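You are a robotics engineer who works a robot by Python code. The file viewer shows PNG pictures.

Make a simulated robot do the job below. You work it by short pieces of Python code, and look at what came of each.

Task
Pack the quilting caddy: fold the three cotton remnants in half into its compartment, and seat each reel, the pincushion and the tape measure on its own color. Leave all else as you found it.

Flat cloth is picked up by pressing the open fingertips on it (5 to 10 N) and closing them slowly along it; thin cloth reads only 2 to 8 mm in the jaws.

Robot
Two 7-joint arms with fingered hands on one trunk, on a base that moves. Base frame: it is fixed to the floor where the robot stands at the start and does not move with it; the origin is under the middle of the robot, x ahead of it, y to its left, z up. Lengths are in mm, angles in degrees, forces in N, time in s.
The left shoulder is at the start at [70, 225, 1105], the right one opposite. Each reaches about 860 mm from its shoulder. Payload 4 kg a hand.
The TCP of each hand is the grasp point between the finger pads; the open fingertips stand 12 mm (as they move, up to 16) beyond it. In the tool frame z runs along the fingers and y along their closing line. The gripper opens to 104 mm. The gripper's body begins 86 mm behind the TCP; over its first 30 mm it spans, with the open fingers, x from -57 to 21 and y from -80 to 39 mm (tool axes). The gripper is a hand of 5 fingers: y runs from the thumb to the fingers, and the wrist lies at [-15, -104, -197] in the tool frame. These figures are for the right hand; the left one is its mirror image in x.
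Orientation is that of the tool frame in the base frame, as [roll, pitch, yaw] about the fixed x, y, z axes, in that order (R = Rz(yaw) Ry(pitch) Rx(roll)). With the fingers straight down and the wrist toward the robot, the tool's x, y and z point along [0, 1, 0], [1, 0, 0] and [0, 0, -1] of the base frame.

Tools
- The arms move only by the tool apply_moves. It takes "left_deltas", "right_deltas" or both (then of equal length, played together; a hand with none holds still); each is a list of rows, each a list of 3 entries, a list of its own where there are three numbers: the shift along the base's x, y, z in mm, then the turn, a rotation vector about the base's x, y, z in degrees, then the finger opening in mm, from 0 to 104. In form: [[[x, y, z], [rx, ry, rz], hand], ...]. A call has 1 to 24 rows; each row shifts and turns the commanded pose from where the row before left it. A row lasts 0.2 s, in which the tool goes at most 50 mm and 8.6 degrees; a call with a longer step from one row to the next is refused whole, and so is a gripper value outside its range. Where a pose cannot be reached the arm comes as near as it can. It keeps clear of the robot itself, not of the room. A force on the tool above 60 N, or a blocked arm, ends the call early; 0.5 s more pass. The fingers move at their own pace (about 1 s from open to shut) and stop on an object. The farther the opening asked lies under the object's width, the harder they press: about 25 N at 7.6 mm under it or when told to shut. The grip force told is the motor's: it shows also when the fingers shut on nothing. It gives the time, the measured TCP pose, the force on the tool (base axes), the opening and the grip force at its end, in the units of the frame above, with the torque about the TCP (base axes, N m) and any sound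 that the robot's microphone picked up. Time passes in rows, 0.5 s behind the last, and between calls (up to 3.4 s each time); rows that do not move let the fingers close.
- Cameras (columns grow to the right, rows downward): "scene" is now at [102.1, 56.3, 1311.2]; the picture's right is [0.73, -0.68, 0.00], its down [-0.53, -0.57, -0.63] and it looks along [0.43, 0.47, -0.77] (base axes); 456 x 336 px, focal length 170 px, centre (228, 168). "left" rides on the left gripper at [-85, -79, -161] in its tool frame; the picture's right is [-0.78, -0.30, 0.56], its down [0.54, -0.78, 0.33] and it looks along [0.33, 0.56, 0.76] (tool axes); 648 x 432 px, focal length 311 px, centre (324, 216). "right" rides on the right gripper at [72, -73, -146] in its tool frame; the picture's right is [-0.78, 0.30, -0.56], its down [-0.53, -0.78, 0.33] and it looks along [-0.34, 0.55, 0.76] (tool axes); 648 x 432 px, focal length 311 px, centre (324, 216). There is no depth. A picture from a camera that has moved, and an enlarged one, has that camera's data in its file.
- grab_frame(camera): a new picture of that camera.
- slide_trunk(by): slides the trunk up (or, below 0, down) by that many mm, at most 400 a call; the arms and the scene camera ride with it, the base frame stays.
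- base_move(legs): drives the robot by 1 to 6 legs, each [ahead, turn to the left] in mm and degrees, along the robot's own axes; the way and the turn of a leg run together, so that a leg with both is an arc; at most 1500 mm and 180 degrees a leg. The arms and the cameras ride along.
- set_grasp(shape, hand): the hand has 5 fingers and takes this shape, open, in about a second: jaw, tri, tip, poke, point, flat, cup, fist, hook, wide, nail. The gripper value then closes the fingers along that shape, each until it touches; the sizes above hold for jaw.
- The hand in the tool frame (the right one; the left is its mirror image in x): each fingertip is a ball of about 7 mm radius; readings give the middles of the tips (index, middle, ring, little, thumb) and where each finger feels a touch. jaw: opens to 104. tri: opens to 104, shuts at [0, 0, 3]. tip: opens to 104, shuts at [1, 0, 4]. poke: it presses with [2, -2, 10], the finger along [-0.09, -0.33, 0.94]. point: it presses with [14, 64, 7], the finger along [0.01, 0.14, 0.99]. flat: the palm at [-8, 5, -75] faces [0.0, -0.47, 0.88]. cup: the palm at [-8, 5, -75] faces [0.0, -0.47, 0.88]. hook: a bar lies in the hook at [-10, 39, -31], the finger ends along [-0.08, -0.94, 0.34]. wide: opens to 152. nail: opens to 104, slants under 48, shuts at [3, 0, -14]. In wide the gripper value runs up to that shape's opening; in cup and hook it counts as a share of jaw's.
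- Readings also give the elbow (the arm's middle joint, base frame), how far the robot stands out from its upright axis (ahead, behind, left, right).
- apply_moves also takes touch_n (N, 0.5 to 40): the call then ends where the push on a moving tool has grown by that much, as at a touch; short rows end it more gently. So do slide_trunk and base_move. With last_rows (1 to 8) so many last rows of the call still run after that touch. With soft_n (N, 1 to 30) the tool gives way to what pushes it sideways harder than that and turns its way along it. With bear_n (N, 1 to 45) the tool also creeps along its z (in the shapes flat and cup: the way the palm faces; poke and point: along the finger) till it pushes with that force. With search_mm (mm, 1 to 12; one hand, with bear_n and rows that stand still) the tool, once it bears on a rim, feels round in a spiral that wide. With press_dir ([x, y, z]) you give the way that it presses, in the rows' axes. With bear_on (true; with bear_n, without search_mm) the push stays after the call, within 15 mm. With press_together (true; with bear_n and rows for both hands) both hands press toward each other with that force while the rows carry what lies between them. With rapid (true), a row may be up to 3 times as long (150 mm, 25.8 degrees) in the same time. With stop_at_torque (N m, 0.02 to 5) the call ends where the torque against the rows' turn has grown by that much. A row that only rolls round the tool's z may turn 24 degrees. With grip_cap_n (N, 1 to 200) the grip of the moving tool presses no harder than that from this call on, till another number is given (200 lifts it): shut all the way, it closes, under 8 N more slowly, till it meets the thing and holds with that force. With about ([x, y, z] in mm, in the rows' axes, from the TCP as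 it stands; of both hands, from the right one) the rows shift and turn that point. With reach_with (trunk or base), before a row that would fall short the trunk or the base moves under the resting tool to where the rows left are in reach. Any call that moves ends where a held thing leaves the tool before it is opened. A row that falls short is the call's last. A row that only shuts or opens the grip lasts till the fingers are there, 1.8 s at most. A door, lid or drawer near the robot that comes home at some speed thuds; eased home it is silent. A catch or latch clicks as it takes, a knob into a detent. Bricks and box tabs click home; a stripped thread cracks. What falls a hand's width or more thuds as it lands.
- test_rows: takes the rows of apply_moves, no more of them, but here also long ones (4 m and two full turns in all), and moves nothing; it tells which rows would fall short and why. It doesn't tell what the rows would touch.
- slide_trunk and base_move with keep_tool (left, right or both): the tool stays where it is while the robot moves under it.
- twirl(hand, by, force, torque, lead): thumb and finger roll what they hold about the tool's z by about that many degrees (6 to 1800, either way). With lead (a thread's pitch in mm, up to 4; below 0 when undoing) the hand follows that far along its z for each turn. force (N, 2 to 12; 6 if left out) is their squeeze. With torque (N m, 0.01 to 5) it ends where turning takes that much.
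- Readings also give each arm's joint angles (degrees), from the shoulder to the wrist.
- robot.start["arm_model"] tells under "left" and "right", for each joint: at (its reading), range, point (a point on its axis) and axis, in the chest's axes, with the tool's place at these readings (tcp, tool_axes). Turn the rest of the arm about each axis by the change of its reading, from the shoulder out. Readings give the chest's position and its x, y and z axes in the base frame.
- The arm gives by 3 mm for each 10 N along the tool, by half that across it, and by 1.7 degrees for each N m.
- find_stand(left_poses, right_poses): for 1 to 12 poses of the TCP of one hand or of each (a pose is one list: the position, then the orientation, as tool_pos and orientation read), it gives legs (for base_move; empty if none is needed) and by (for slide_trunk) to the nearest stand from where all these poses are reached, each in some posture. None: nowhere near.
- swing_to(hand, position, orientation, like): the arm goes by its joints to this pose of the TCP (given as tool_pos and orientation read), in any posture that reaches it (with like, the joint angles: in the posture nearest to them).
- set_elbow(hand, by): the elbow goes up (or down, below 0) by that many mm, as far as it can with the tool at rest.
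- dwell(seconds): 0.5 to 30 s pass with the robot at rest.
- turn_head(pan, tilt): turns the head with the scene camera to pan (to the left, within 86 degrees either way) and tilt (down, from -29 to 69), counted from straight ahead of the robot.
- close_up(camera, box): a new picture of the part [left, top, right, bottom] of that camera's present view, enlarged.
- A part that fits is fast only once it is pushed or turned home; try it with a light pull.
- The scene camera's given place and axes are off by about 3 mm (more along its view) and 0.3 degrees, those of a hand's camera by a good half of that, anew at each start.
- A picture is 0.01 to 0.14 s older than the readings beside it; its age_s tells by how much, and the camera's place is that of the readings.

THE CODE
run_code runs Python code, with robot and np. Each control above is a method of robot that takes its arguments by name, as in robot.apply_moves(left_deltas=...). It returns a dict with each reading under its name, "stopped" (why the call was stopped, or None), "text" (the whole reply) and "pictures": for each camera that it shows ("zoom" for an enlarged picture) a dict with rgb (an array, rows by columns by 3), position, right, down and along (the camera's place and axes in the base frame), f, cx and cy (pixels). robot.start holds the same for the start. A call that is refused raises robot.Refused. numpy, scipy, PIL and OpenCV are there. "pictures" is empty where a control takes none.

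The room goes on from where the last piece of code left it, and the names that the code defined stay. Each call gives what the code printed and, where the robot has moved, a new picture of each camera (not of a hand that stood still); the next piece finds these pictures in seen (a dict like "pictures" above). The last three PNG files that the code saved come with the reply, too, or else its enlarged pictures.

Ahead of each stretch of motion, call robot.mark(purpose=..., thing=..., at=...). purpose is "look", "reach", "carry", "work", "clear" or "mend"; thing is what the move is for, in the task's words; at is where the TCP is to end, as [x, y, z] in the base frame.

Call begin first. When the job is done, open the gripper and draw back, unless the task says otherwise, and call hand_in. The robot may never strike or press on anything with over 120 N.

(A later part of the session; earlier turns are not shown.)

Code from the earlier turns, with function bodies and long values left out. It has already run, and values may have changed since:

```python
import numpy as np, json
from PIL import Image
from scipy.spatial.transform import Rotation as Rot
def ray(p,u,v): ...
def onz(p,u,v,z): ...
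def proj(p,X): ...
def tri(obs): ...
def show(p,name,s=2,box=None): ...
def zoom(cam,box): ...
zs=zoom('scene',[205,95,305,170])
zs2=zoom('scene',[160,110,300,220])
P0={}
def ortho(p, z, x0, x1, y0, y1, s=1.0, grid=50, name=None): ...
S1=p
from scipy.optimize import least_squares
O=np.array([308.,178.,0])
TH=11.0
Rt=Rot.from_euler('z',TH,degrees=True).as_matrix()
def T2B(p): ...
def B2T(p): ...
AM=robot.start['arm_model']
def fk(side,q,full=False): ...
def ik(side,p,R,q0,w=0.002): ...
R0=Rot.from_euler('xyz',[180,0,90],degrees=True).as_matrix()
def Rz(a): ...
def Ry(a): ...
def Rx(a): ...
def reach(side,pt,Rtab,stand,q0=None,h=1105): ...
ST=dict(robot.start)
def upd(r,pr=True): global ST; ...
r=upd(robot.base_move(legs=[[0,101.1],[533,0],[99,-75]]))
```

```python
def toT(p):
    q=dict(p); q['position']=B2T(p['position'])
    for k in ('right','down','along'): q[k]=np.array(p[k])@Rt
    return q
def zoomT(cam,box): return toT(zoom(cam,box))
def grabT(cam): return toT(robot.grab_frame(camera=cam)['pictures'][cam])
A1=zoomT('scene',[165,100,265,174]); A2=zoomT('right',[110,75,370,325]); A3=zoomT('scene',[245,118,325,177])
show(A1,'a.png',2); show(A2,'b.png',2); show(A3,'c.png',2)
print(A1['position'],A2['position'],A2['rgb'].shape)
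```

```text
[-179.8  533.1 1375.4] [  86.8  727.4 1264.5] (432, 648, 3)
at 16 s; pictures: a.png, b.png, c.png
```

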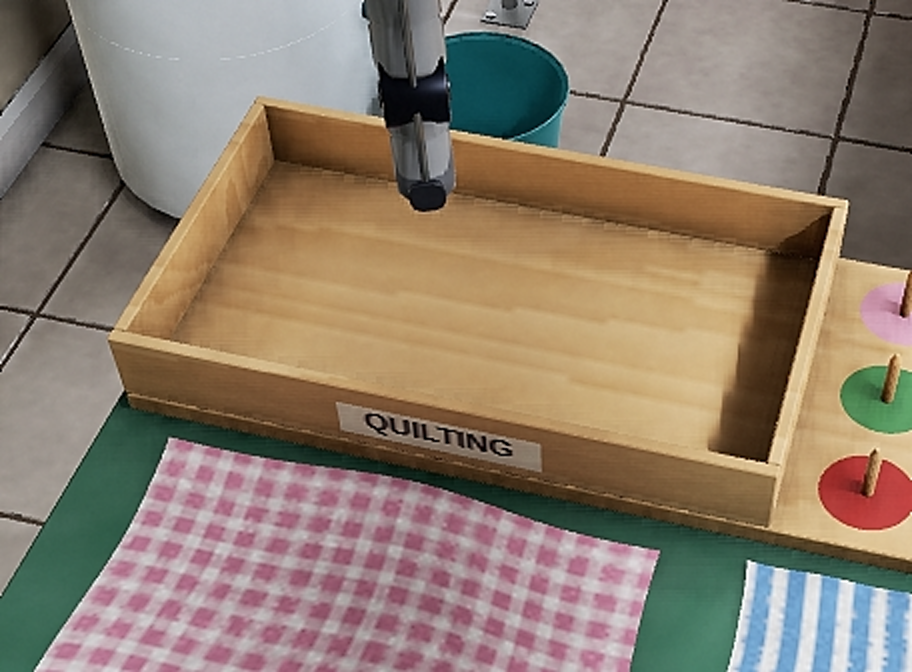

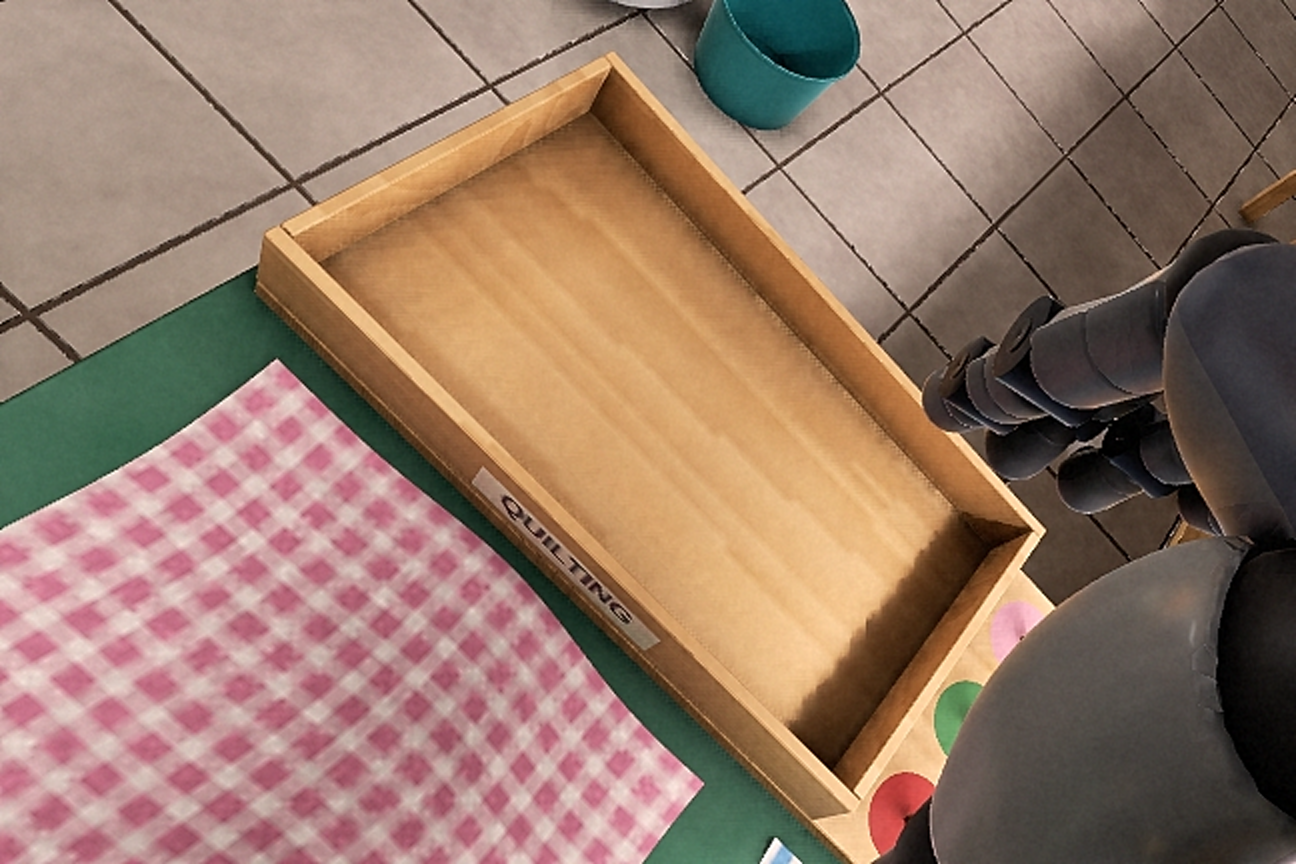

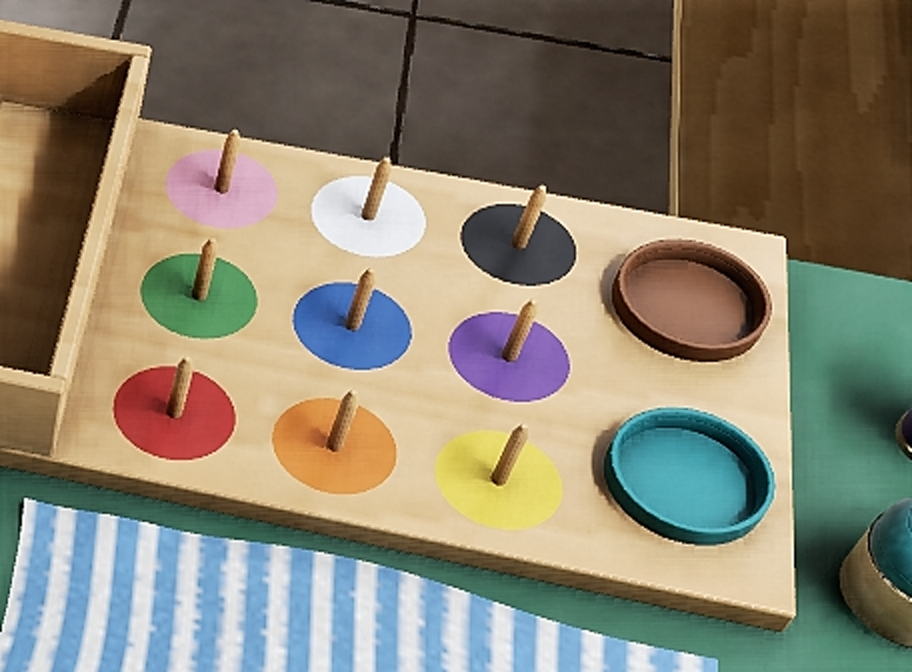

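```python
for k,(a,b) in {'rimFL':((259,97),(611,52)),'rimFR':((848,201),(1046,532)),'rimNL':((108,338),(264,233)),'rimNR':((778,478),(851,812)),
 'inFL':((266,107),(612,67)),'inFR':((836,209),(1031,531)),'inNL':((126,331),(291,233)),'inNR':((769,463),(853,792)),
 'floorFL':((274,160),(591,111)),'pinkFL':((169,437),(277,359)),'pinkFR':((660,550),(704,784)),'blueFL':((748,561),(776,837)),'baseNL':((130,406),(256,291))}.items():
    print(k,*tri([(A1,a[0]/2,a[1]/2),(A2,b[0]/2,b[1]/2)]))
A4=zoomT('scene',[140,100,420,290])
ortho(A4,799,-40,500,-20,960,1.3,50,'a.png')
zsT=toT(zs)
pegpx={'pink':((222,188),(234,131)),'white':((369,215),(386,158)),'black':((519,244),(542,186)),'green':((199,295),(210,240)),'blue':((352,325),(369,270)),'purple':((509,356),(531,301)),'red':((174,412),(186,359)),'orange':((335,445),(351,392)),'yellow':((499,479),(523,425))}
old={'pink':((40,58),(32,10)),'white':((113,88),(111,41)),'black':((193,119),(193,70)),'purple':((131,167),(129,120))}
for k in old:
    print(k,*tri([(A3,pegpx[k][0][0]/2,pegpx[k][0][1]/2),(zsT,old[k][0][0]/2,old[k][0][1]/2)]),*tri([(A3,pegpx[k][1][0]/2,pegpx[k][1][1]/2),(zsT,old[k][1][0]/2,old[k][1][1]/2)]))
for k,(a,b) in pegpx.items(): print(k,onz(A3,a[0]/2,a[1]/2,809))
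```

```text
rimFL [459.6 902.5 845.3] [0.6 0.6]
rimFR [460.1 577.  850.6] [0.1 0.1]
rimNL [268.6 899.3 844.6] [0.2 0.2]
rimNR [273.7 572.9 844.8] [0.7 0.7]
inFL [455.6 896.9 842.9] [0.7 0.7]
inFR [457.1 582.3 846.1] [0.6 0.6]
inNL [278.1 895.8 841.1] [0.2 0.2]
inNR [279.6 578.4 846.8] [0.4 0.4]
floorFL [453.3 896.  809.9] [1.6 1.6]
pinkFL [255.2 872.  796.9] [0.4 0.4]
pinkFR [254.1 620.2 798.8] [0.6 0.6]
blueFL [259.6 578.9 799.1] [0.3 0.3]
baseNL [269.3 900.1 796.1] [0.6 0.6]
pink [432.  535.6 810.2] [0.3 0.3] [429.9 536.3 842.5] [0. 0.]
white [430.9 475.7 811.7] [0.4 0.4] [432.2 476.3 841.4] [0.5 0.5]
black [432.1 415.7 811.5] [0.3 0.3] [433.1 416.1 842.3] [0.2 0.2]
purple [370.5 414.5 811.5] [0.1 0.1] [371.6 415.1 840.8] [0.3 0.3]
pink [432.7 535.6 809. ]
white [434.4 475.4 809. ]
black [435.2 415.1 809. ]
green [370.6 534.3 809. ]
blue [371.9 474.2 809. ]
purple [373.2 413.9 809. ]
red [308.5 533.  809. ]
orange [309.9 472.4 809. ]
yellow [311.1 412.3 809. ]
at 16 s; pictures: a.png
```

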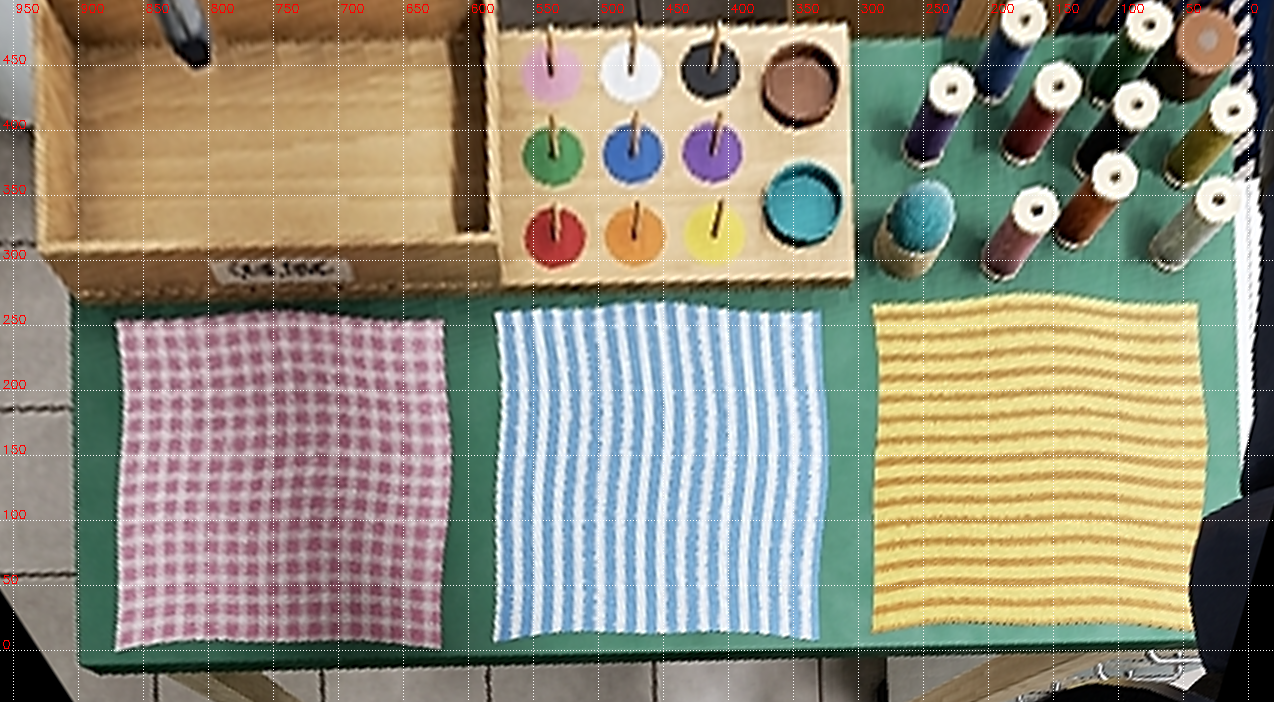

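```python
from scipy.spatial.transform import Slerp
from scipy.interpolate import PchipInterpolator
# refined table frame
oldT2B=lambda p,O=O.copy(),R=Rt.copy(): O+R@np.array(p,float)
TH=12.2; Rt=Rz(TH); O=np.array([313.,180.,0])
def T2B(p): return O+Rt@np.array(p,float)
def B2T(p): return (np.array(p,float)-O)@Rt
def reT(p):
    q=dict(p); q['position']=B2T(oldT2B(p['position']))
    for k in ('right','down','along'): q[k]=(Rz(11)@p[k])@Rt
    return q
A1,A2,A3,A4,zsT=[reT(p) for p in (A1,A2,A3,A4,zsT)]
def cur(side):
    return B2T(ST[side+'_tool_pos']), Rt.T@Rot.from_euler('xyz',ST[side+'_orientation'],degrees=True).as_matrix()
def ori(yaw=0,tilt=0,roll=0): return Rz(yaw)@Ry(-tilt)@Rx(roll)@R0   # tilt>0: fingers point away; roll>0: fingers point to the left
def mkpath(specs,vmax=40,wmax=7.0,ease=True,n=None,start=None,smooth=True):
    # specs: {side:[(pos,R,grip),...]} same number of waypoints; returns rows for each side
    W={}
    for s,wp in specs.items():
        p,R=cur(s) if not (start and s in start) else start[s]
        g=GR[s]; L=[(p,R,g)]
        for w in wp:
            p=p if w[0] is None else np.array(w[0],float); R=R if w[1] is None else w[1]; g=g if w[2] is None else w[2]; L.append((p,R,g))
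        W[s]=L
    m=len(next(iter(W.values())))
    seg=[max(max(np.linalg.norm(L[i+1][0]-L[i][0])/vmax, np.degrees(Rot.from_matrix(L[i+1][1]@L[i][1].T).magnitude())/wmax,1e-2) for L in W.values()) for i in range(m-1)]
    t=np.r_[0,np.cumsum(seg)]
    N=n or max(1,int(np.ceil(t[-1]+(1.5 if ease else 0))))
    while True:
        if ease and N>=3:
            v=np.ones(N); v[0]=.5; v[-1]=.35
            if N>=5: v[-2]=.7
        else: v=np.ones(N)
        ts=np.r_[0,np.cumsum(v)]/v.sum()*t[-1]; ts[-1]=t[-1]; ts=np.clip(ts,0,t[-1])
        out={};ok=True
        for s,L in W.items():
            PP=np.array([l[0] for l in L])
            P=PchipInterpolator(t,PP)(ts) if (smooth and m>2) else np.array([np.interp(ts,t,PP[:,k]) for k in range(3)]).T
            RR=Slerp(t,Rot.from_matrix([l[1] for l in L]))(ts); G=np.interp(ts,t,[l[2] for l in L])
            rows=[]
            for i in range(N):
                d=Rt@(P[i+1]-P[i]); w=Rt@np.degrees((RR[i+1]*RR[i].inv()).as_rotvec())
                if np.linalg.norm(d)>49 or np.linalg.norm(w)>8.5: ok=False
                rows.append([[round(float(x),3) for x in d],[round(float(x),3) for x in w],round(float(G[i+1]),2)])
            out[s+'_deltas']=rows
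        if ok: return out
        N+=1
GR={'left':104,'right':104}
def play(rows,pr=True,**kw):
    N=len(next(iter(rows.values())))
    for i in range(0,N,24):
        r=robot.apply_moves(**{k:v[i:i+24] for k,v in rows.items()},**kw)
        for k,v in rows.items(): GR[k.split('_')[0]]=v[i:i+24][-1][2]
        upd(r,False)
        if r['stopped']: break
    upd(r,pr)
    extra=[l for l in r['text'].split('\n') if not any(l.startswith(k) for k in ('clock','left_tool','left_ori','left_ft','left_mom','left_grip','left_shape','left_fingertips','left_joint','left_elbow','right_tool','right_ori','right_ft','right_mom','right_grip','right_shape','right_fingertips','right_joint','right_elbow','trunk','robot x','stands','chest','head','at '))]
    if extra: print('  >>',' | '.join(extra))
    return r
def test(rows):
    N=len(next(iter(rows.values())))
    if N>24:
        k=int(np.ceil(N/24)); new={}
        for s,v in rows.items():
            o=[]
            for i in range(0,N,k):
                ch=v[i:i+k]; R=Rot.identity()
                for c in ch: R=Rot.from_rotvec(np.radians(c[1]))*R
                o.append([[float(x) for x in np.sum([c[0] for c in ch],0)],[float(x) for x in np.degrees(R.as_rotvec())],ch[-1][2]])
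            new[s]=o
        rows=new
    r=robot.test_rows(**rows); return r['text']
def mark(purpose,thing,pT): robot.mark(purpose=purpose,thing=thing,at=[round(float(x),1) for x in T2B(pT)])
ortho(A4,799,-40,500,-20,960,1.3,50,'a.png')
for k,(a,b) in {'inFL':((266,107),(612,67)),'inFR':((836,209),(1031,531)),'inNL':((126,331),(291,233)),'inNR':((769,463),(853,792))}.items():
    print(k,onz(A1,a[0]/2,a[1]/2,845),onz(A2,b[0]/2,b[1]/2,845))
for sp,roll in ((186,0),(196,0),(186,5),(196,5)):
    rows=mkpath({'left':[((130,741+sp/2,900),ori(0,0,-roll),40),((130,741+sp/2,808),None,40)],'right':[((130,741-sp/2,900),ori(0,0,roll),40),((130,741-sp/2,808),None,40)]})
    print(sp,roll,test(rows))
```

```text
inFL [465.9 885.3 845. ] [467.8 885.1 845. ]
inFR [466.  571.6 845. ] [464.2 571.7 845. ]
inNL [288.3 886.2 845. ] [289.6 887.6 845. ]
inNR [288.4 571.4 845. ] [286.8 571.2 845. ]
186 0 every row is in reach
left fingertips at the last pose, as now bent (base frame): [[322.0, 1029.0, 805.0], [319.0, 1046.0, 804.0], [317.0, 1062.0, 808.0], [311.0, 1076.0, 827.0], [206.0, 1010.0, 806.0]]
right fingertips at the last pose, as now bent (base frame): [[359.0, 858.0, 805.0], [363.0, 842.0, 804.0], [367.0, 825.0, 808.0], [368.0, 810.0, 827.0], [246.0, 828.0, 806.0]]
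196 0 every row is in reach
left fingertips at the last pose, as now bent (base frame): [[321.0, 1034.0, 805.0], [318.0, 1050.0, 804.0], [316.0, 1067.0, 808.0], [309.0, 1081.0, 827.0], [205.0, 1015.0, 806.0]]
right fingertips at the last pose, as now bent (base frame): [[360.0, 854.0, 805.0], [364.0, 837.0, 804.0], [368.0, 821.0, 808.0], [369.0, 805.0, 827.0], [247.0, 823.0, 806.0]]
186 5 every row is in reach
left fingertips at the last pose, as now bent (base frame): [[322.0, 1028.0, 806.0], [319.0, 1045.0, 803.0], [317.0, 1062.0, 806.0], [310.0, 1078.0, 824.0], [206.0, 1010.0, 806.0]]
right fingertips at the last pose, as now bent (base frame): [[359.0, 859.0, 806.0], [363.0, 842.0, 803.0], [367.0, 826.0, 806.0], [368.0, 809.0, 823.0], [246.0, 828.0, 806.0]]
196 5 every row is in reach
left fingertips at the last pose, as now bent (base frame): [[321.0, 1033.0, 806.0], [318.0, 1050.0, 803.0], [316.0, 1067.0, 806.0], [309.0, 1083.0, 823.0], [205.0, 1015.0, 806.0]]
right fingertips at the last pose, as now bent (base frame): [[360.0, 854.0, 806.0], [364.0, 838.0, 803.0], [368.0, 821.0, 806.0], [370.0, 804.0, 823.0], [247.0, 823.0, 806.0]]
at 16 s; pictures: scene, a.png
```

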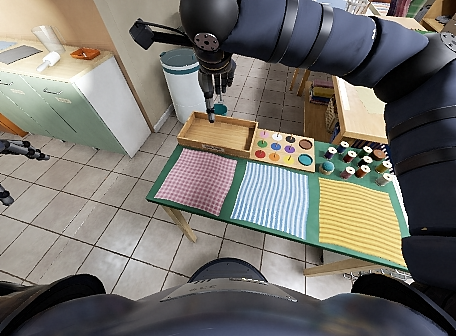

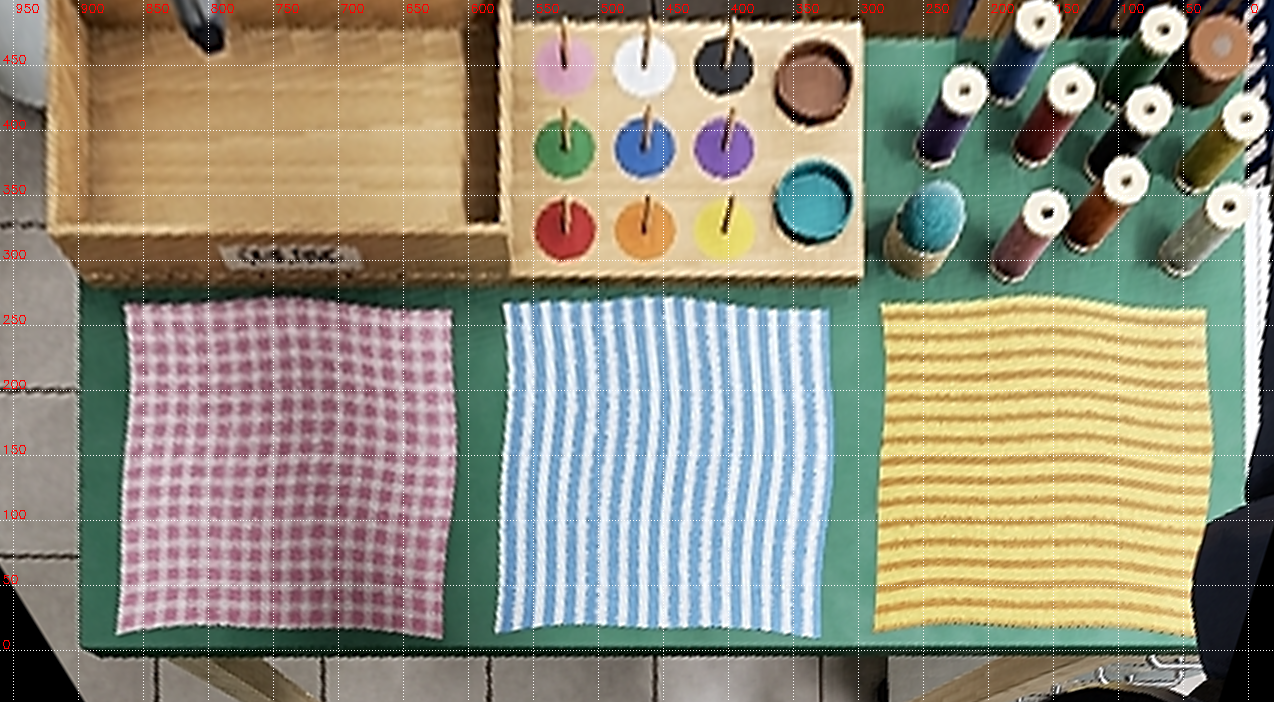

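```python
mark('reach','pink cotton remnant',(141,831,812))
rows=mkpath({'left':[((120,860,930),ori(-1,0,-6),44),((141,836,855),None,40)],'right':[((140,638,950),ori(-1,0,6),44),((137.5,636,855),None,40)]})
print(len(rows['left_deltas']),test(rows))
r=play(rows)
print(r['left_fingertips'],r['right_fingertips'])
```

```text
12 every row is in reach
left fingertips at the last pose, as now bent (base frame): [[332.0, 1032.0, 853.0], [330.0, 1048.0, 850.0], [328.0, 1065.0, 852.0], [321.0, 1081.0, 870.0], [216.0, 1015.0, 853.0]]
right fingertips at the last pose, as now bent (base frame): [[369.0, 848.0, 853.0], [373.0, 831.0, 850.0], [376.0, 814.0, 852.0], [378.0, 797.0, 870.0], [255.0, 819.0, 853.0]]
t 18.5 stop None base [-79.7, 610.9, 27.4] chest z 1174.4
  left T [141.3 834.7 855.2] ori [-179.9, 6.2, 101.2] F [1.0, -0.5, -2.3] w 40.3 g 0.1 elbT [-142.9 1028.4 1250. ] q [-66.4, 131.0, 34.3, 116.8, 37.1, -27.8, 87.8]
  right T [137.4 635.3 855. ] ori [-179.9, -6.0, 101.1] F [0.5, 0.8, 0.5] w 38.2 g 0.0 elbT [ 161.   328.4 1120. ] q [81.3, 14.5, -105.5, 115.1, -139.7, 93.1, -55.3]
  >> left joints allow a turn about the tool's z of: [70.0, -40.0] | right joints allow a turn about the tool's z of: [270.0, -100.0]
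[[-6.2, 26.9, 3.5], [10.8, 27.9, 4.0], [26.5, 28.7, 0.2], [42.7, 30.0, -12.2], [-0.3, -26.5, 3.4]] [[5.6, 26.9, 4.7], [-10.5, 26.8, 3.8], [-26.5, 28.6, 0.5], [-43.8, 29.7, -12.6], [-0.6, -26.5, 2.4]]
at 18 s; pictures: scene, right, left
```

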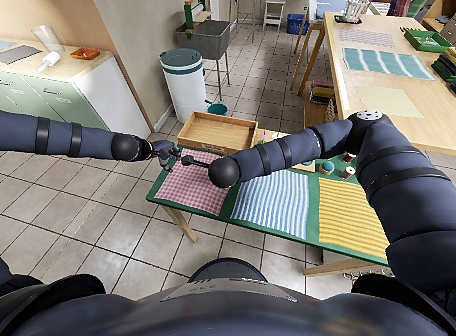

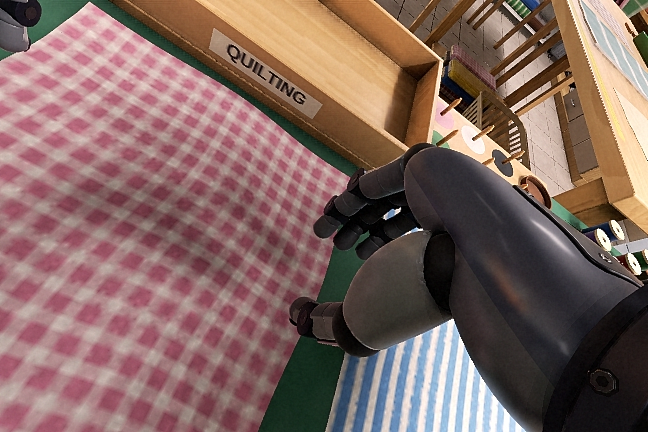

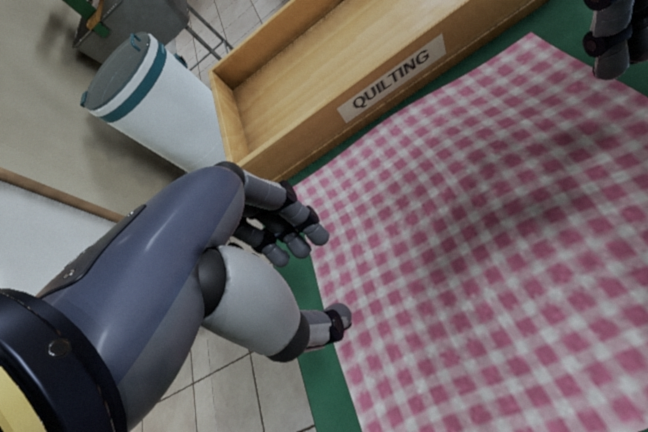

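```python
L=toT(seen['left']); Rr=toT(seen['right'])
print(tri([(L,531,33),(Rr,349,176)]), tri([(L,294,186),(Rr,88,2)]))
a=ortho(L,799,-20,320,580,900,1.6,50); b=ortho(Rr,799,-20,320,580,900,1.6,50)
Image.fromarray(np.hstack([a,b])).save('a.png')
show(zoom('scene',[135,120,255,210]),'b.png',2)
rows=mkpath({'left':[((141,831,808),None,40),((141,831,990),None,0),((445,824,990),ori(0,15,-6),0),((330,824,825),None,0)],'right':[((137.5,641,808),None,40),((137.5,641,990),None,0),((445,634,990),ori(0,15,6),0),((330,634,825),None,0)]})
print(test(rows))
```

```text
(array([260.1, 617.9, 802.9]), array([0.2, 0.2])) (array([241.9, 842.4, 827.4]), array([0., 0.]))
left hand would fall short: row 14, 15, 16, 17, 21, 22, 23 (row 14: joint 1, 2 at its end (1 is at the shoulder); short by 45.0 mm and 1.0 degrees; another posture of the arm reaches the last pose; with reach_with the robot looks for a place from which the rows are in reach)
left fingertips at the last pose, as now bent (base frame): [[489.0, 1055.0, 829.0], [486.0, 1072.0, 827.0], [483.0, 1088.0, 830.0], [478.0, 1105.0, 840.0], [436.0, 1050.0, 815.0]]
right fingertips at the last pose, as now bent (base frame): [[526.0, 882.0, 829.0], [530.0, 865.0, 827.0], [534.0, 849.0, 830.0], [537.0, 832.0, 840.0], [477.0, 864.0, 815.0]]
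at 18 s; pictures: scene, a.png, b.png
```

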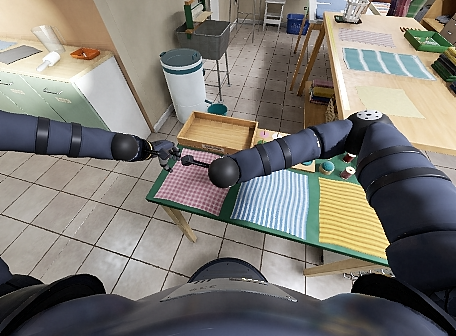

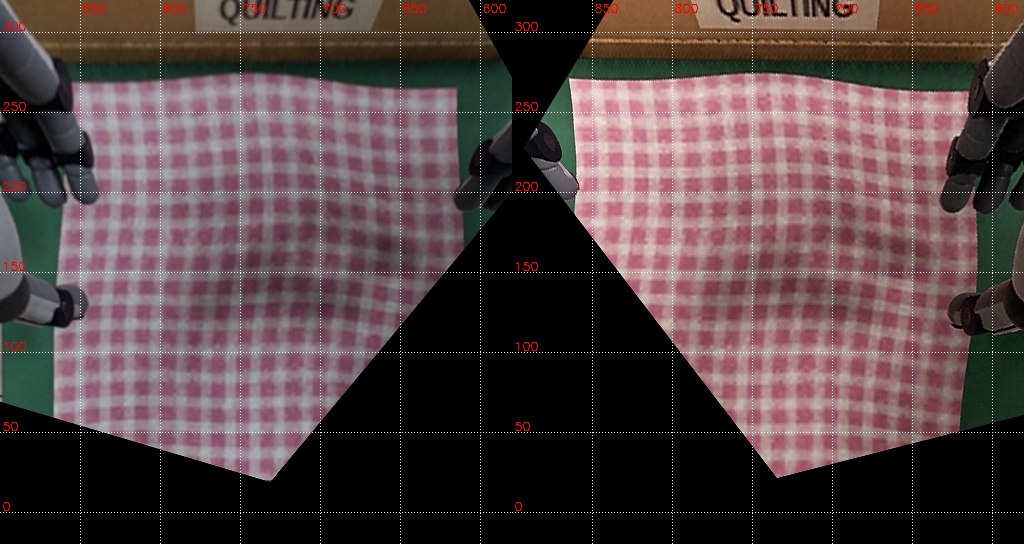

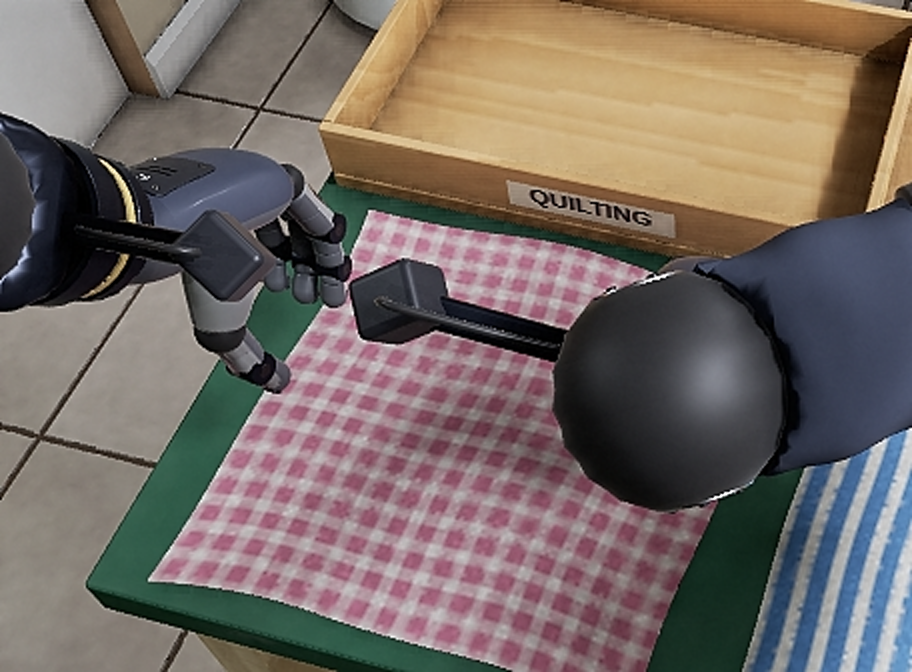

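```python
def chestT():
    Rc=np.array(ST['chest axes']).T; pc=np.array(ST['chest position'])
    return B2T(pc), Rt.T@Rc
def jac(side,q):
    p,R=fk(side,q); J=np.zeros((6,7))
    for i in range(7):
        d=np.array(q,float); d[i]+=.01; p2,R2=fk(side,d); J[:,i]=np.r_[p2-p,200*Rot.from_matrix(R2@R.T).as_rotvec()]/.01
    return J
def selfmotion(side,q,sgn,n=60,step=6):
    q=np.array(q,float); p0,R0_=fk(side,q); prev=None; out=[]
    for i in range(n):
        v=np.linalg.svd(jac(side,q))[2][-1]
        if prev is None: v=v*sgn*np.sign(v[0])
        elif v@prev<0: v=-v
        prev=v; q=q+step*v
        for _ in range(3):
            p,R=fk(side,q); e=np.r_[p0-p,200*Rot.from_matrix(R0_@R.T).as_rotvec()]; q=q+np.linalg.pinv(jac(side,q))@e
        out.append(q.copy())
    return out
pc,Rc=chestT(); print(pc)
qL=ST['left_joint angles']
for sg in (1,-1):
    for q in selfmotion('left',qL,sg,60)[::5]: print(sg,q,pc+Rc@fk('left',q,True)[2][3])
```

```text
[-291.5  503.1 1174.4]
1 [-64.7 132.8  31.6 116.8  34.8 -26.5  91.7] [-137.1 1022.6 1258.3]
1 [-59.  141.1  21.3 116.8  20.7 -21.8 113.2] [-111.8  994.5 1293.3]
1 [-56.1 148.5  14.4 116.8   4.1 -20.  135.8] [ -90.6  965.8 1316.9]
1 [-54.4 155.8   8.5 116.8 -12.9 -20.6 158.6] [ -70.7  934.3 1334.4]
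1 [-53.6 164.5   2.3 116.8 -28.9 -24.  181.3] [ -48.7  893.8 1347.5]
1 [-53.9 176.2  -5.7 116.8 -41.5 -31.2 203.2] [ -22.4  835.1 1352.4]
1 [-56.8 191.2 -16.3 116.8 -47.9 -42.8 222.4] [   4.   756.8 1336.2]
1 [-63.8 206.6 -30.1 116.8 -48.2 -56.1 237.9] [  19.6  677.9 1291.5]
1 [-75.3 218.8 -47.1 116.8 -45.1 -68.1 250.7] [  19.8  619.  1228.8]
1 [-90.5 226.2 -66.5 116.8 -40.4 -77.8 261.6] [   9.   585.  1164.5]
1 [-107.4  228.9  -87.   116.8  -35.   -85.4  271.5] [  -8.1  569.9 1104.2]
1 [-124.4  227.4 -107.5  116.8  -28.5  -91.7  281.7] [ -30.6  569.3 1045.5]
-1 [-68.4 129.3  37.3 116.8  39.1 -29.2  84. ] [-148.3 1032.7 1240.3]
-1 [-81.5 121.9  55.3 116.8  45.7 -36.8  68.8] [-174.6 1050.  1191. ]
-1 [-98.4 118.1  76.1 116.8  48.1 -44.   58.6] [-194.8 1055.4 1144.8]
-1 [-116.3  117.6   97.8  116.8   48.7  -50.6   50.6] [-210.3 1052.3 1101.4]
-1 [-133.9  120.5  119.4  116.8   48.   -57.8   42.8] [-223.5 1040.7 1054.9]
-1 [-149.5  127.8  140.1  116.8   45.7  -66.5   33.5] [-234.1 1014.2  999.2]
-1 [-160.4  140.5  158.1  116.8   40.7  -77.3   21.5] [-237.1  962.7  936.1]
-1 [-165.5  157.   172.4  116.8   32.5  -88.1    6.9] [-225.1  885.8  884.5]
-1 [-166.   174.2  184.4  116.8   21.7  -96.5   -9.4] [-197.6  798.   860.9]
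-1 [-163.   190.7  196.   116.8    9.1 -101.2  -26.7] [-159.6  714.3  869. ]
-1 [-156.6  205.5  209.   116.8   -3.9 -101.9  -43.9] [-117.2  645.7  904.3]
-1 [-146.1  217.5  224.7  116.8  -15.6  -99.3  -59.8] [-76.8 598.5 957.9]
at 18 s; pictures: none, as the robot has not moved
```

```python
def ikT(side,p,R,q0,w=0.002):
    pc,Rc=chestT(); return ik(side,Rc.T@(np.array(p,float)-pc),Rc.T@R,q0,w)
def fkT(side,q):
    pc,Rc=chestT(); p,R,pts=fk(side,q,True); return pc+Rc@p,Rc@R,[pc+Rc@x for x in pts]
p,R=cur('left')
for q0 in ([5,23,-8,117,22,-96,-9],[20,40,-22,117,41,-77,21],[30,52,-40,117,46,-66,33],[46,60,-61,117,48,-58,43]):
    q,e=ikT('left',p,R,q0); print('target',q,e)
    for s in np.linspace(0,1,7):
        pp,RR,pts=fkT('left',(1-s)*np.array(qL)+s*q); print('   ',pp,RR[:,2]*10,'elb',pts[3])
```

```text
target [ 13.9  14.5  -1.5 116.7  27.5 -92.6  -0.9] 0.0013341820861466208
    [141.2 834.4 855.2] [-0.  -1.1 -9.9] elb [-142.6 1027.8 1249.5]
    [125.1 996.6 906. ] [ 1.1  1.5 -9.8] elb [-253.7 1061.2 1238.9]
    [  65.2 1094.5  916.8] [ 0.8  2.8 -9.6] elb [-345.1 1063.2 1178.3]
    [  16.5 1116.1  882.6] [-0.   2.5 -9.7] elb [-390.7 1037.6 1083.2]
    [  17.4 1067.6  834. ] [-0.5  1.3 -9.9] elb [-377.8  989.3  980.9]
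    [ 69.4 966.5 815. ] [ -0.5  -0.1 -10. ] elb [-311.5  923.1  901.7]
    [141.3 834.7 855.2] [-0.  -1.1 -9.9] elb [-213.   843.1  869. ]
target [ 19.7  39.7 -22.1 116.7  40.9 -77.1  21.6] 0.00011194919285728366
    [141.2 834.4 855.2] [-0.  -1.1 -9.9] elb [-142.6 1027.8 1249.5]
    [122.8 978.6 895.7] [ 0.8  1.  -9.9] elb [-236.  1055.9 1253.2]
    [  74.  1063.5  905.3] [ 0.6  1.9 -9.8] elb [-316.1 1064.9 1214.8]
    [  37.3 1082.   880. ] [ 0.1  1.5 -9.9] elb [-362.9 1057.9 1143.9]
    [  40.8 1040.1  843.4] [ -0.2   0.5 -10. ] elb [-364.  1037.7 1059.4]
    [ 83.7 951.8 828.2] [ -0.2  -0.6 -10. ] elb [-318.5 1006.2  983.7]
    [141.3 834.7 855.2] [-0.  -1.1 -9.9] elb [-237.   963.7  937.1]
target [ 30.4  52.1 -39.8 116.7  45.8 -66.6  33.3] 0.0001626350638177517
    [141.2 834.4 855.2] [-0.  -1.1 -9.9] elb [-142.6 1027.8 1249.5]
    [120.7 974.5 894. ] [ 0.6  0.8 -9.9] elb [-229.6 1052.2 1263.1]
    [  74.6 1055.2  904.2] [ 0.5  1.5 -9.9] elb [-305.4 1062.6 1235.6]
    [  42.8 1071.1  881.7] [ 0.2  1.1 -9.9] elb [-350.6 1062.1 1176. ]
    [  49.4 1029.3  848.9] [  0.1   0.1 -10. ] elb [-352.9 1053.6 1102.6]
    [ 90.7 944.3 835. ] [ -0.   -0.9 -10. ] elb [-310.8 1037.8 1037. ]
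    [141.3 834.7 855.2] [-0.  -1.1 -9.9] elb [-234.1 1014.1  998.9]
target [ 46.3  59.5 -60.9 116.7  48.1 -57.6  42.7] 0.00013597307986056985
    [141.2 834.4 855.2] [-0.  -1.1 -9.9] elb [-142.6 1027.8 1249.5]
    [117.  978.1 895.2] [  0.5   0.7 -10. ] elb [-228.9 1049.3 1272.5]
    [  69.2 1057.5  905.6] [ 0.5  1.2 -9.9] elb [-304.7 1059.3 1251.1]
    [  40.3 1068.5  882. ] [  0.4   0.6 -10. ] elb [-348.2 1061.9 1196.5]
    [  52.6 1021.4  849.9] [  0.3  -0.5 -10. ] elb [-346.8 1059.8 1130. ]
    [ 95.9 935.3 838.1] [ 0.2 -1.3 -9.9] elb [-300.8 1053.5 1076.1]
    [141.3 834.7 855.2] [-0.  -1.1 -9.9] elb [-223.4 1040.9 1055.5]
at 18 s; pictures: none, as the robot has not moved
```

```python
def swing(side,pT,RT,like,pr=True):
    e=Rot.from_matrix(Rt@RT).as_euler('xyz',degrees=True)
    return upd(robot.swing_to(hand=side,position=[float(x) for x in T2B(pT)],orientation=[float(x) for x in e],like=[float(x) for x in like]),pr)
mark('mend','pink cotton remnant',(141,838,868))
try:
    r=swing('left',(141,838,868),ori(-1,0,-6),[30,52,-40,117,46,-67,33])
except robot.Refused as e: print('refused',e)
```

```text
t 22.3 stop None base [-79.7, 610.9, 27.4] chest z 1175.4
  left T [140.8 838.1 867.3] ori [-179.8, 6.1, 101.4] F [-0.3, 0.2, -0.4] w 40.7 g 0.1 elbT [-233.7 1015.3 1002. ] q [30.9, 52.3, -38.4, 117.4, 46.9, -68.4, 33.0]
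  right T [137.5 635.6 854.8] ori [-180.0, -6.0, 101.1] F [-1.2, 1.2, -0.7] w 39.6 g 0.0 elbT [ 161.   328.4 1121. ] q [81.2, 14.4, -105.6, 114.9, -139.9, 93.0, -55.3]
at 22 s; pictures: scene, left
```

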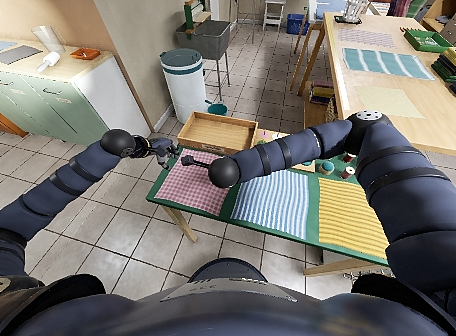

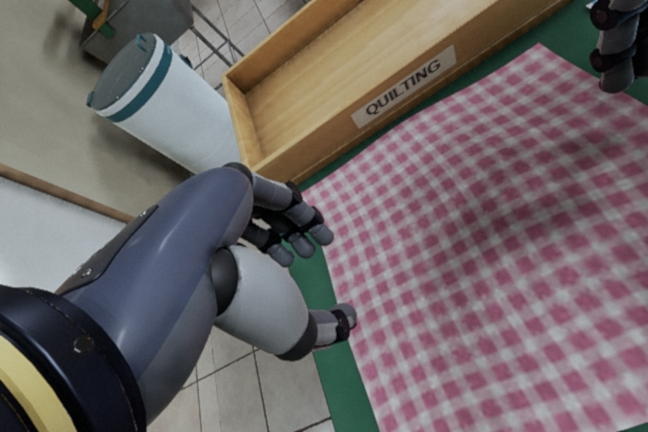

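```python
rows=mkpath({'left':[((142,833,808),None,40),((141,833,990),None,0),((445,826,990),ori(0,15,-5),0),((330,826,825),None,0)],'right':[((137.5,639,808),None,40),((137.5,639,990),None,0),((445,632,990),ori(0,15,5),0),((330,632,825),None,0)]})
t=test(rows); print(t)
if t.startswith('every'):
    mark('reach','pink cotton remnant',(142,833,811))
    r=play(mkpath({'left':[((142,833,816),ori(-1,1.5,-5),40)],'right':[((137.5,639,816),ori(-1,1.5,5),40)]},vmax=25))
    Z=[[0,0,0],[0,0,0]]
    def still(n,g): return [[[0,0,0],[0,0,0],g] for _ in range(n)]
    r=play({'left_deltas':still(4,40),'right_deltas':still(4,40)},bear_n=7)
    print(r['text'])
```

```text
every row is in reach
left fingertips at the last pose, as now bent (base frame): [[489.0, 1057.0, 829.0], [486.0, 1073.0, 828.0], [483.0, 1089.0, 831.0], [478.0, 1106.0, 842.0], [436.0, 1051.0, 815.0]]
right fingertips at the last pose, as now bent (base frame): [[527.0, 879.0, 829.0], [531.0, 863.0, 828.0], [535.0, 847.0, 830.0], [538.0, 830.0, 841.0], [476.0, 862.0, 815.0]]
t 23.6 stop None base [-79.7, 610.9, 27.4] chest z 1175.3
  left T [142.1 832.7 816.3] ori [178.3, 5.1, 100.8] F [0.8, 0.4, -2.0] w 40.7 g 0.0 elbT [-245.3 1004.5  981.9] q [25.2, 50.4, -40.6, 114.5, 39.0, -60.8, 32.8]
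  right T [137.8 639.1 816.2] ori [178.6, -5.1, 101.3] F [0.1, 0.1, 0.0] w 39.6 g 0.1 elbT [ 155.5  340.8 1100. ] q [77.9, 12.0, -109.7, 110.9, -144.6, 91.6, -53.7]
  >> left joints allow a turn about the tool's z of: [200.0, -70.0] | right joints allow a turn about the tool's z of: [300.0, -120.0]
t 24.6 stop None base [-79.7, 610.9, 27.4] chest z 1175.6
  left T [142.5 831.8 813.2] ori [178.3, 5.0, 100.8] F [-0.9, 1.1, 6.8] w 41.0 g 0.0 elbT [-244.7 1002.3  981. ] q [25.1, 49.9, -40.8, 113.9, 38.6, -60.6, 32.5]
  right T [137.2 639.6 813.3] ori [178.6, -5.2, 101.3] F [0.0, -0.5, 8.0] w 40.3 g 0.2 elbT [ 154.6  341.  1098. ] q [77.5, 11.9, -109.9, 110.3, -145.0, 91.1, -53.7]
  >> left_mean force: [-0.7, 0.89, 4.16] | right_mean force: [-0.08, 0.13, 3.9] | left joints allow a turn about the tool's z of: [200.0, -70.0] | right joints allow a turn about the tool's z of: [300.0, -120.0]
clock: 24.6
left_tool_pos: [276.5, 1023.1, 813.2]
left_orientation: [178.3, 5.0, 100.8]
left_ft_force: [-0.9, 1.1, 6.8]
left_mean force: [-0.7, 0.89, 4.16]
left_moment: [0.06, 0.2, 0.14]
left_gripper_width: 41.0
left_grip_force: 0.0
left_shape: jaw
left_fingertips: [[-6.2, 26.9, 3.5], [10.8, 27.9, 4.0], [26.5, 28.7, 0.2], [42.7, 30.0, -12.2], [0.7, -28.2, 3.5]]
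left_joint angles: [25.1, 49.9, -40.8, 113.9, 38.6, -60.6, 32.5]
left_elbow: [-138.0, 1108.0, 981.0]
right_tool_pos: [311.9, 834.1, 813.3]
right_orientation: [178.6, -5.2, 101.3]
right_ft_force: [0.0, -0.5, 8.0]
right_mean force: [-0.08, 0.13, 3.9]
right_moment: [-0.05, 0.21, 0.04]
right_gripper_width: 40.3
right_grip_force: 0.2
right_shape: jaw
right_fingertips: [[5.6, 26.9, 4.7], [-10.4, 28.6, 4.8], [-26.5, 28.6, 0.5], [-43.8, 29.7, -12.6], [0.3, -27.9, 3.0]]
right_joint angles: [77.5, 11.9, -109.9, 110.3, -145.0, 91.1, -53.7]
right_elbow: [392.0, 546.0, 1098.0]
left joints allow a turn about the tool's z of: [200.0, -70.0]
right joints allow a turn about the tool's z of: [300.0, -120.0]
trunk travel left (down, up): [-670.0, 270.0]
robot x, y, heading: [-79.7, 610.9, 27.4]
stands out: [570.0, 270.0, 550.0, 340.0]
chest position: [-79.5, 609.0, 1175.6]
chest axes: [[0.8863, 0.463, 0.0014], [-0.463, 0.8863, 0.0003], [-0.0011, -0.0009, 1.0]]
head pan, tilt: [0.0, 55.1]
at 25 s; pictures: scene, right, left
```

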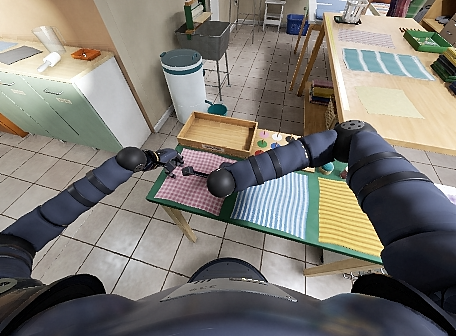

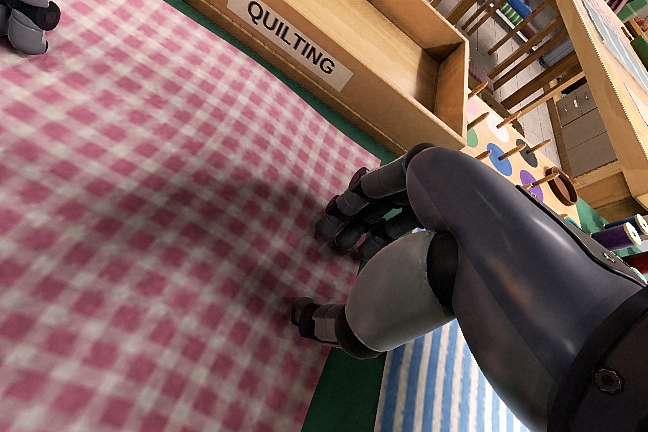

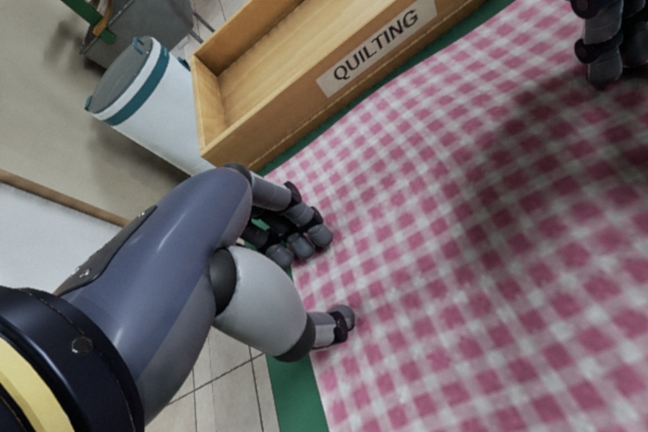

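```python
print([k for k in r.keys()])
w=[float(x) for x in Rt@np.array([0,0.75,0])]
rows=[[[0,0,0],w,40],[[0,0,0],w,40]]+still(2,40)
mark('work','pink cotton remnant',(142,833,813))
r=play({'left_deltas':rows,'right_deltas':rows},bear_n=7)
for s in ('left','right'): print(s,np.array(r[s+'_moment'])@Rt*1000,r[s+'_fingertips'])
```

```text
['stopped', 'text', 'clock', 'left_tool_pos', 'left_orientation', 'left_ft_force', 'left_mean force', 'left_moment', 'left_gripper_width', 'left_grip_force', 'left_shape', 'left_fingertips', 'left_joint angles', 'left_elbow', 'right_tool_pos', 'right_orientation', 'right_ft_force', 'right_mean force', 'right_moment', 'right_gripper_width', 'right_grip_force', 'right_shape', 'right_fingertips', 'right_joint angles', 'right_elbow', "left joints allow a turn about the tool's z of", "right joints allow a turn about the tool's z of", 'trunk travel left (down, up)', 'robot x, y, heading', 'stands out', 'chest position', 'chest axes', 'head pan, tilt', 'pictures']
t 25.9 stop None base [-79.7, 610.9, 27.4] chest z 1175.4
  left T [143.1 832.2 812.8] ori [179.6, 4.8, 100.8] F [-0.6, 2.0, 7.6] w 41.0 g 0.0 elbT [-239.6 1002.3  980. ] q [26.2, 49.4, -41.2, 113.2, 39.6, -62.1, 31.9]
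  right T [138.4 639.9 813.2] ori [179.5, -4.9, 101.3] F [0.0, 2.6, 5.6] w 40.7 g 0.0 elbT [ 155.3  339.9 1099. ] q [77.6, 12.1, -109.5, 109.9, -144.0, 90.5, -54.5]
  >> left_mean force: [-0.19, 2.37, 6.72] | right_mean force: [-0.19, 2.08, 5.31] | left joints allow a turn about the tool's z of: [200.0, -70.0] | right joints allow a turn about the tool's z of: [300.0, -120.0]
left [-107.5   23.2  -90. ] [[-6.2, 26.9, 3.5], [10.6, 27.3, 2.5], [26.5, 28.7, 0.2], [42.7, 30.0, -12.2], [-0.3, -27.2, 3.1]]
right [-120.7 -321.8   30. ] [[5.6, 26.9, 4.7], [-10.9, 27.0, 3.1], [-26.5, 28.6, 0.5], [-43.8, 29.7, -12.6], [0.3, -27.9, 3.0]]
at 26 s; pictures: scene
```

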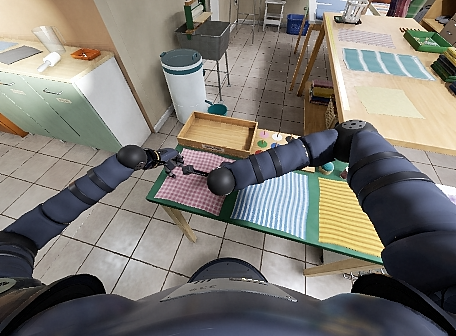

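```python
rows=[[[0,0,0],[0,0,0],g] for g in (36,32,28,24,20,16,12,8,4,0,0,0)]
r=play({'left_deltas':rows,'right_deltas':rows},bear_n=7)
for s in ('left','right'): print(s,r[s+'_fingertips'])
a=zoom('left',[220,160,440,340]); b=zoom('right',[210,160,430,340])
Image.fromarray(np.hstack([a['rgb'],b['rgb']])).save('a.png')
show(zoom('scene',[135,120,255,225]),'b.png',2)
```

```text
t 27.9 stop stopped in row 5 (left hand): the held thing left the tool; the commanded pose is now the measured one base [-79.7, 610.9, 27.4] chest z 1175.1
  left T [145.4 832.  811.4] ori [179.0, 4.8, 100.7] F [0.8, 0.1, -1.2] w 14.8 g 17.9 elbT [-239.8 1001.3  979. ] q [25.9, 49.3, -41.2, 113.3, 38.9, -61.5, 32.0]
  right T [140.6 639.9 812.3] ori [179.3, -4.7, 101.2] F [0.1, 0.7, 0.1] w 19.1 g 10.1 elbT [ 155.5  340.8 1099. ] q [77.7, 12.0, -109.7, 109.8, -144.1, 90.7, -54.4]
  >> left_mean force: [2.08, 0.99, 5.52] | right_mean force: [2.12, 1.49, 5.29] | left joints allow a turn about the tool's z of: [200.0, -130.0] | right joints allow a turn about the tool's z of: [300.0, -120.0] | stopped in row 5 (left hand): the held thing left the tool; the commanded pose is now the measured one
left [[-4.8, 10.5, 2.1], [10.7, 13.9, 1.9], [27.0, 14.8, 0.3], [42.6, 16.1, -11.7], [-0.5, 1.7, -3.5]]
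right [[6.5, 9.7, 2.0], [-10.1, 18.3, 3.1], [-26.6, 17.5, -0.1], [-42.9, 17.7, -12.7], [1.3, -1.8, -0.6]]
at 28 s; pictures: scene, right, left, a.png, b.png
```

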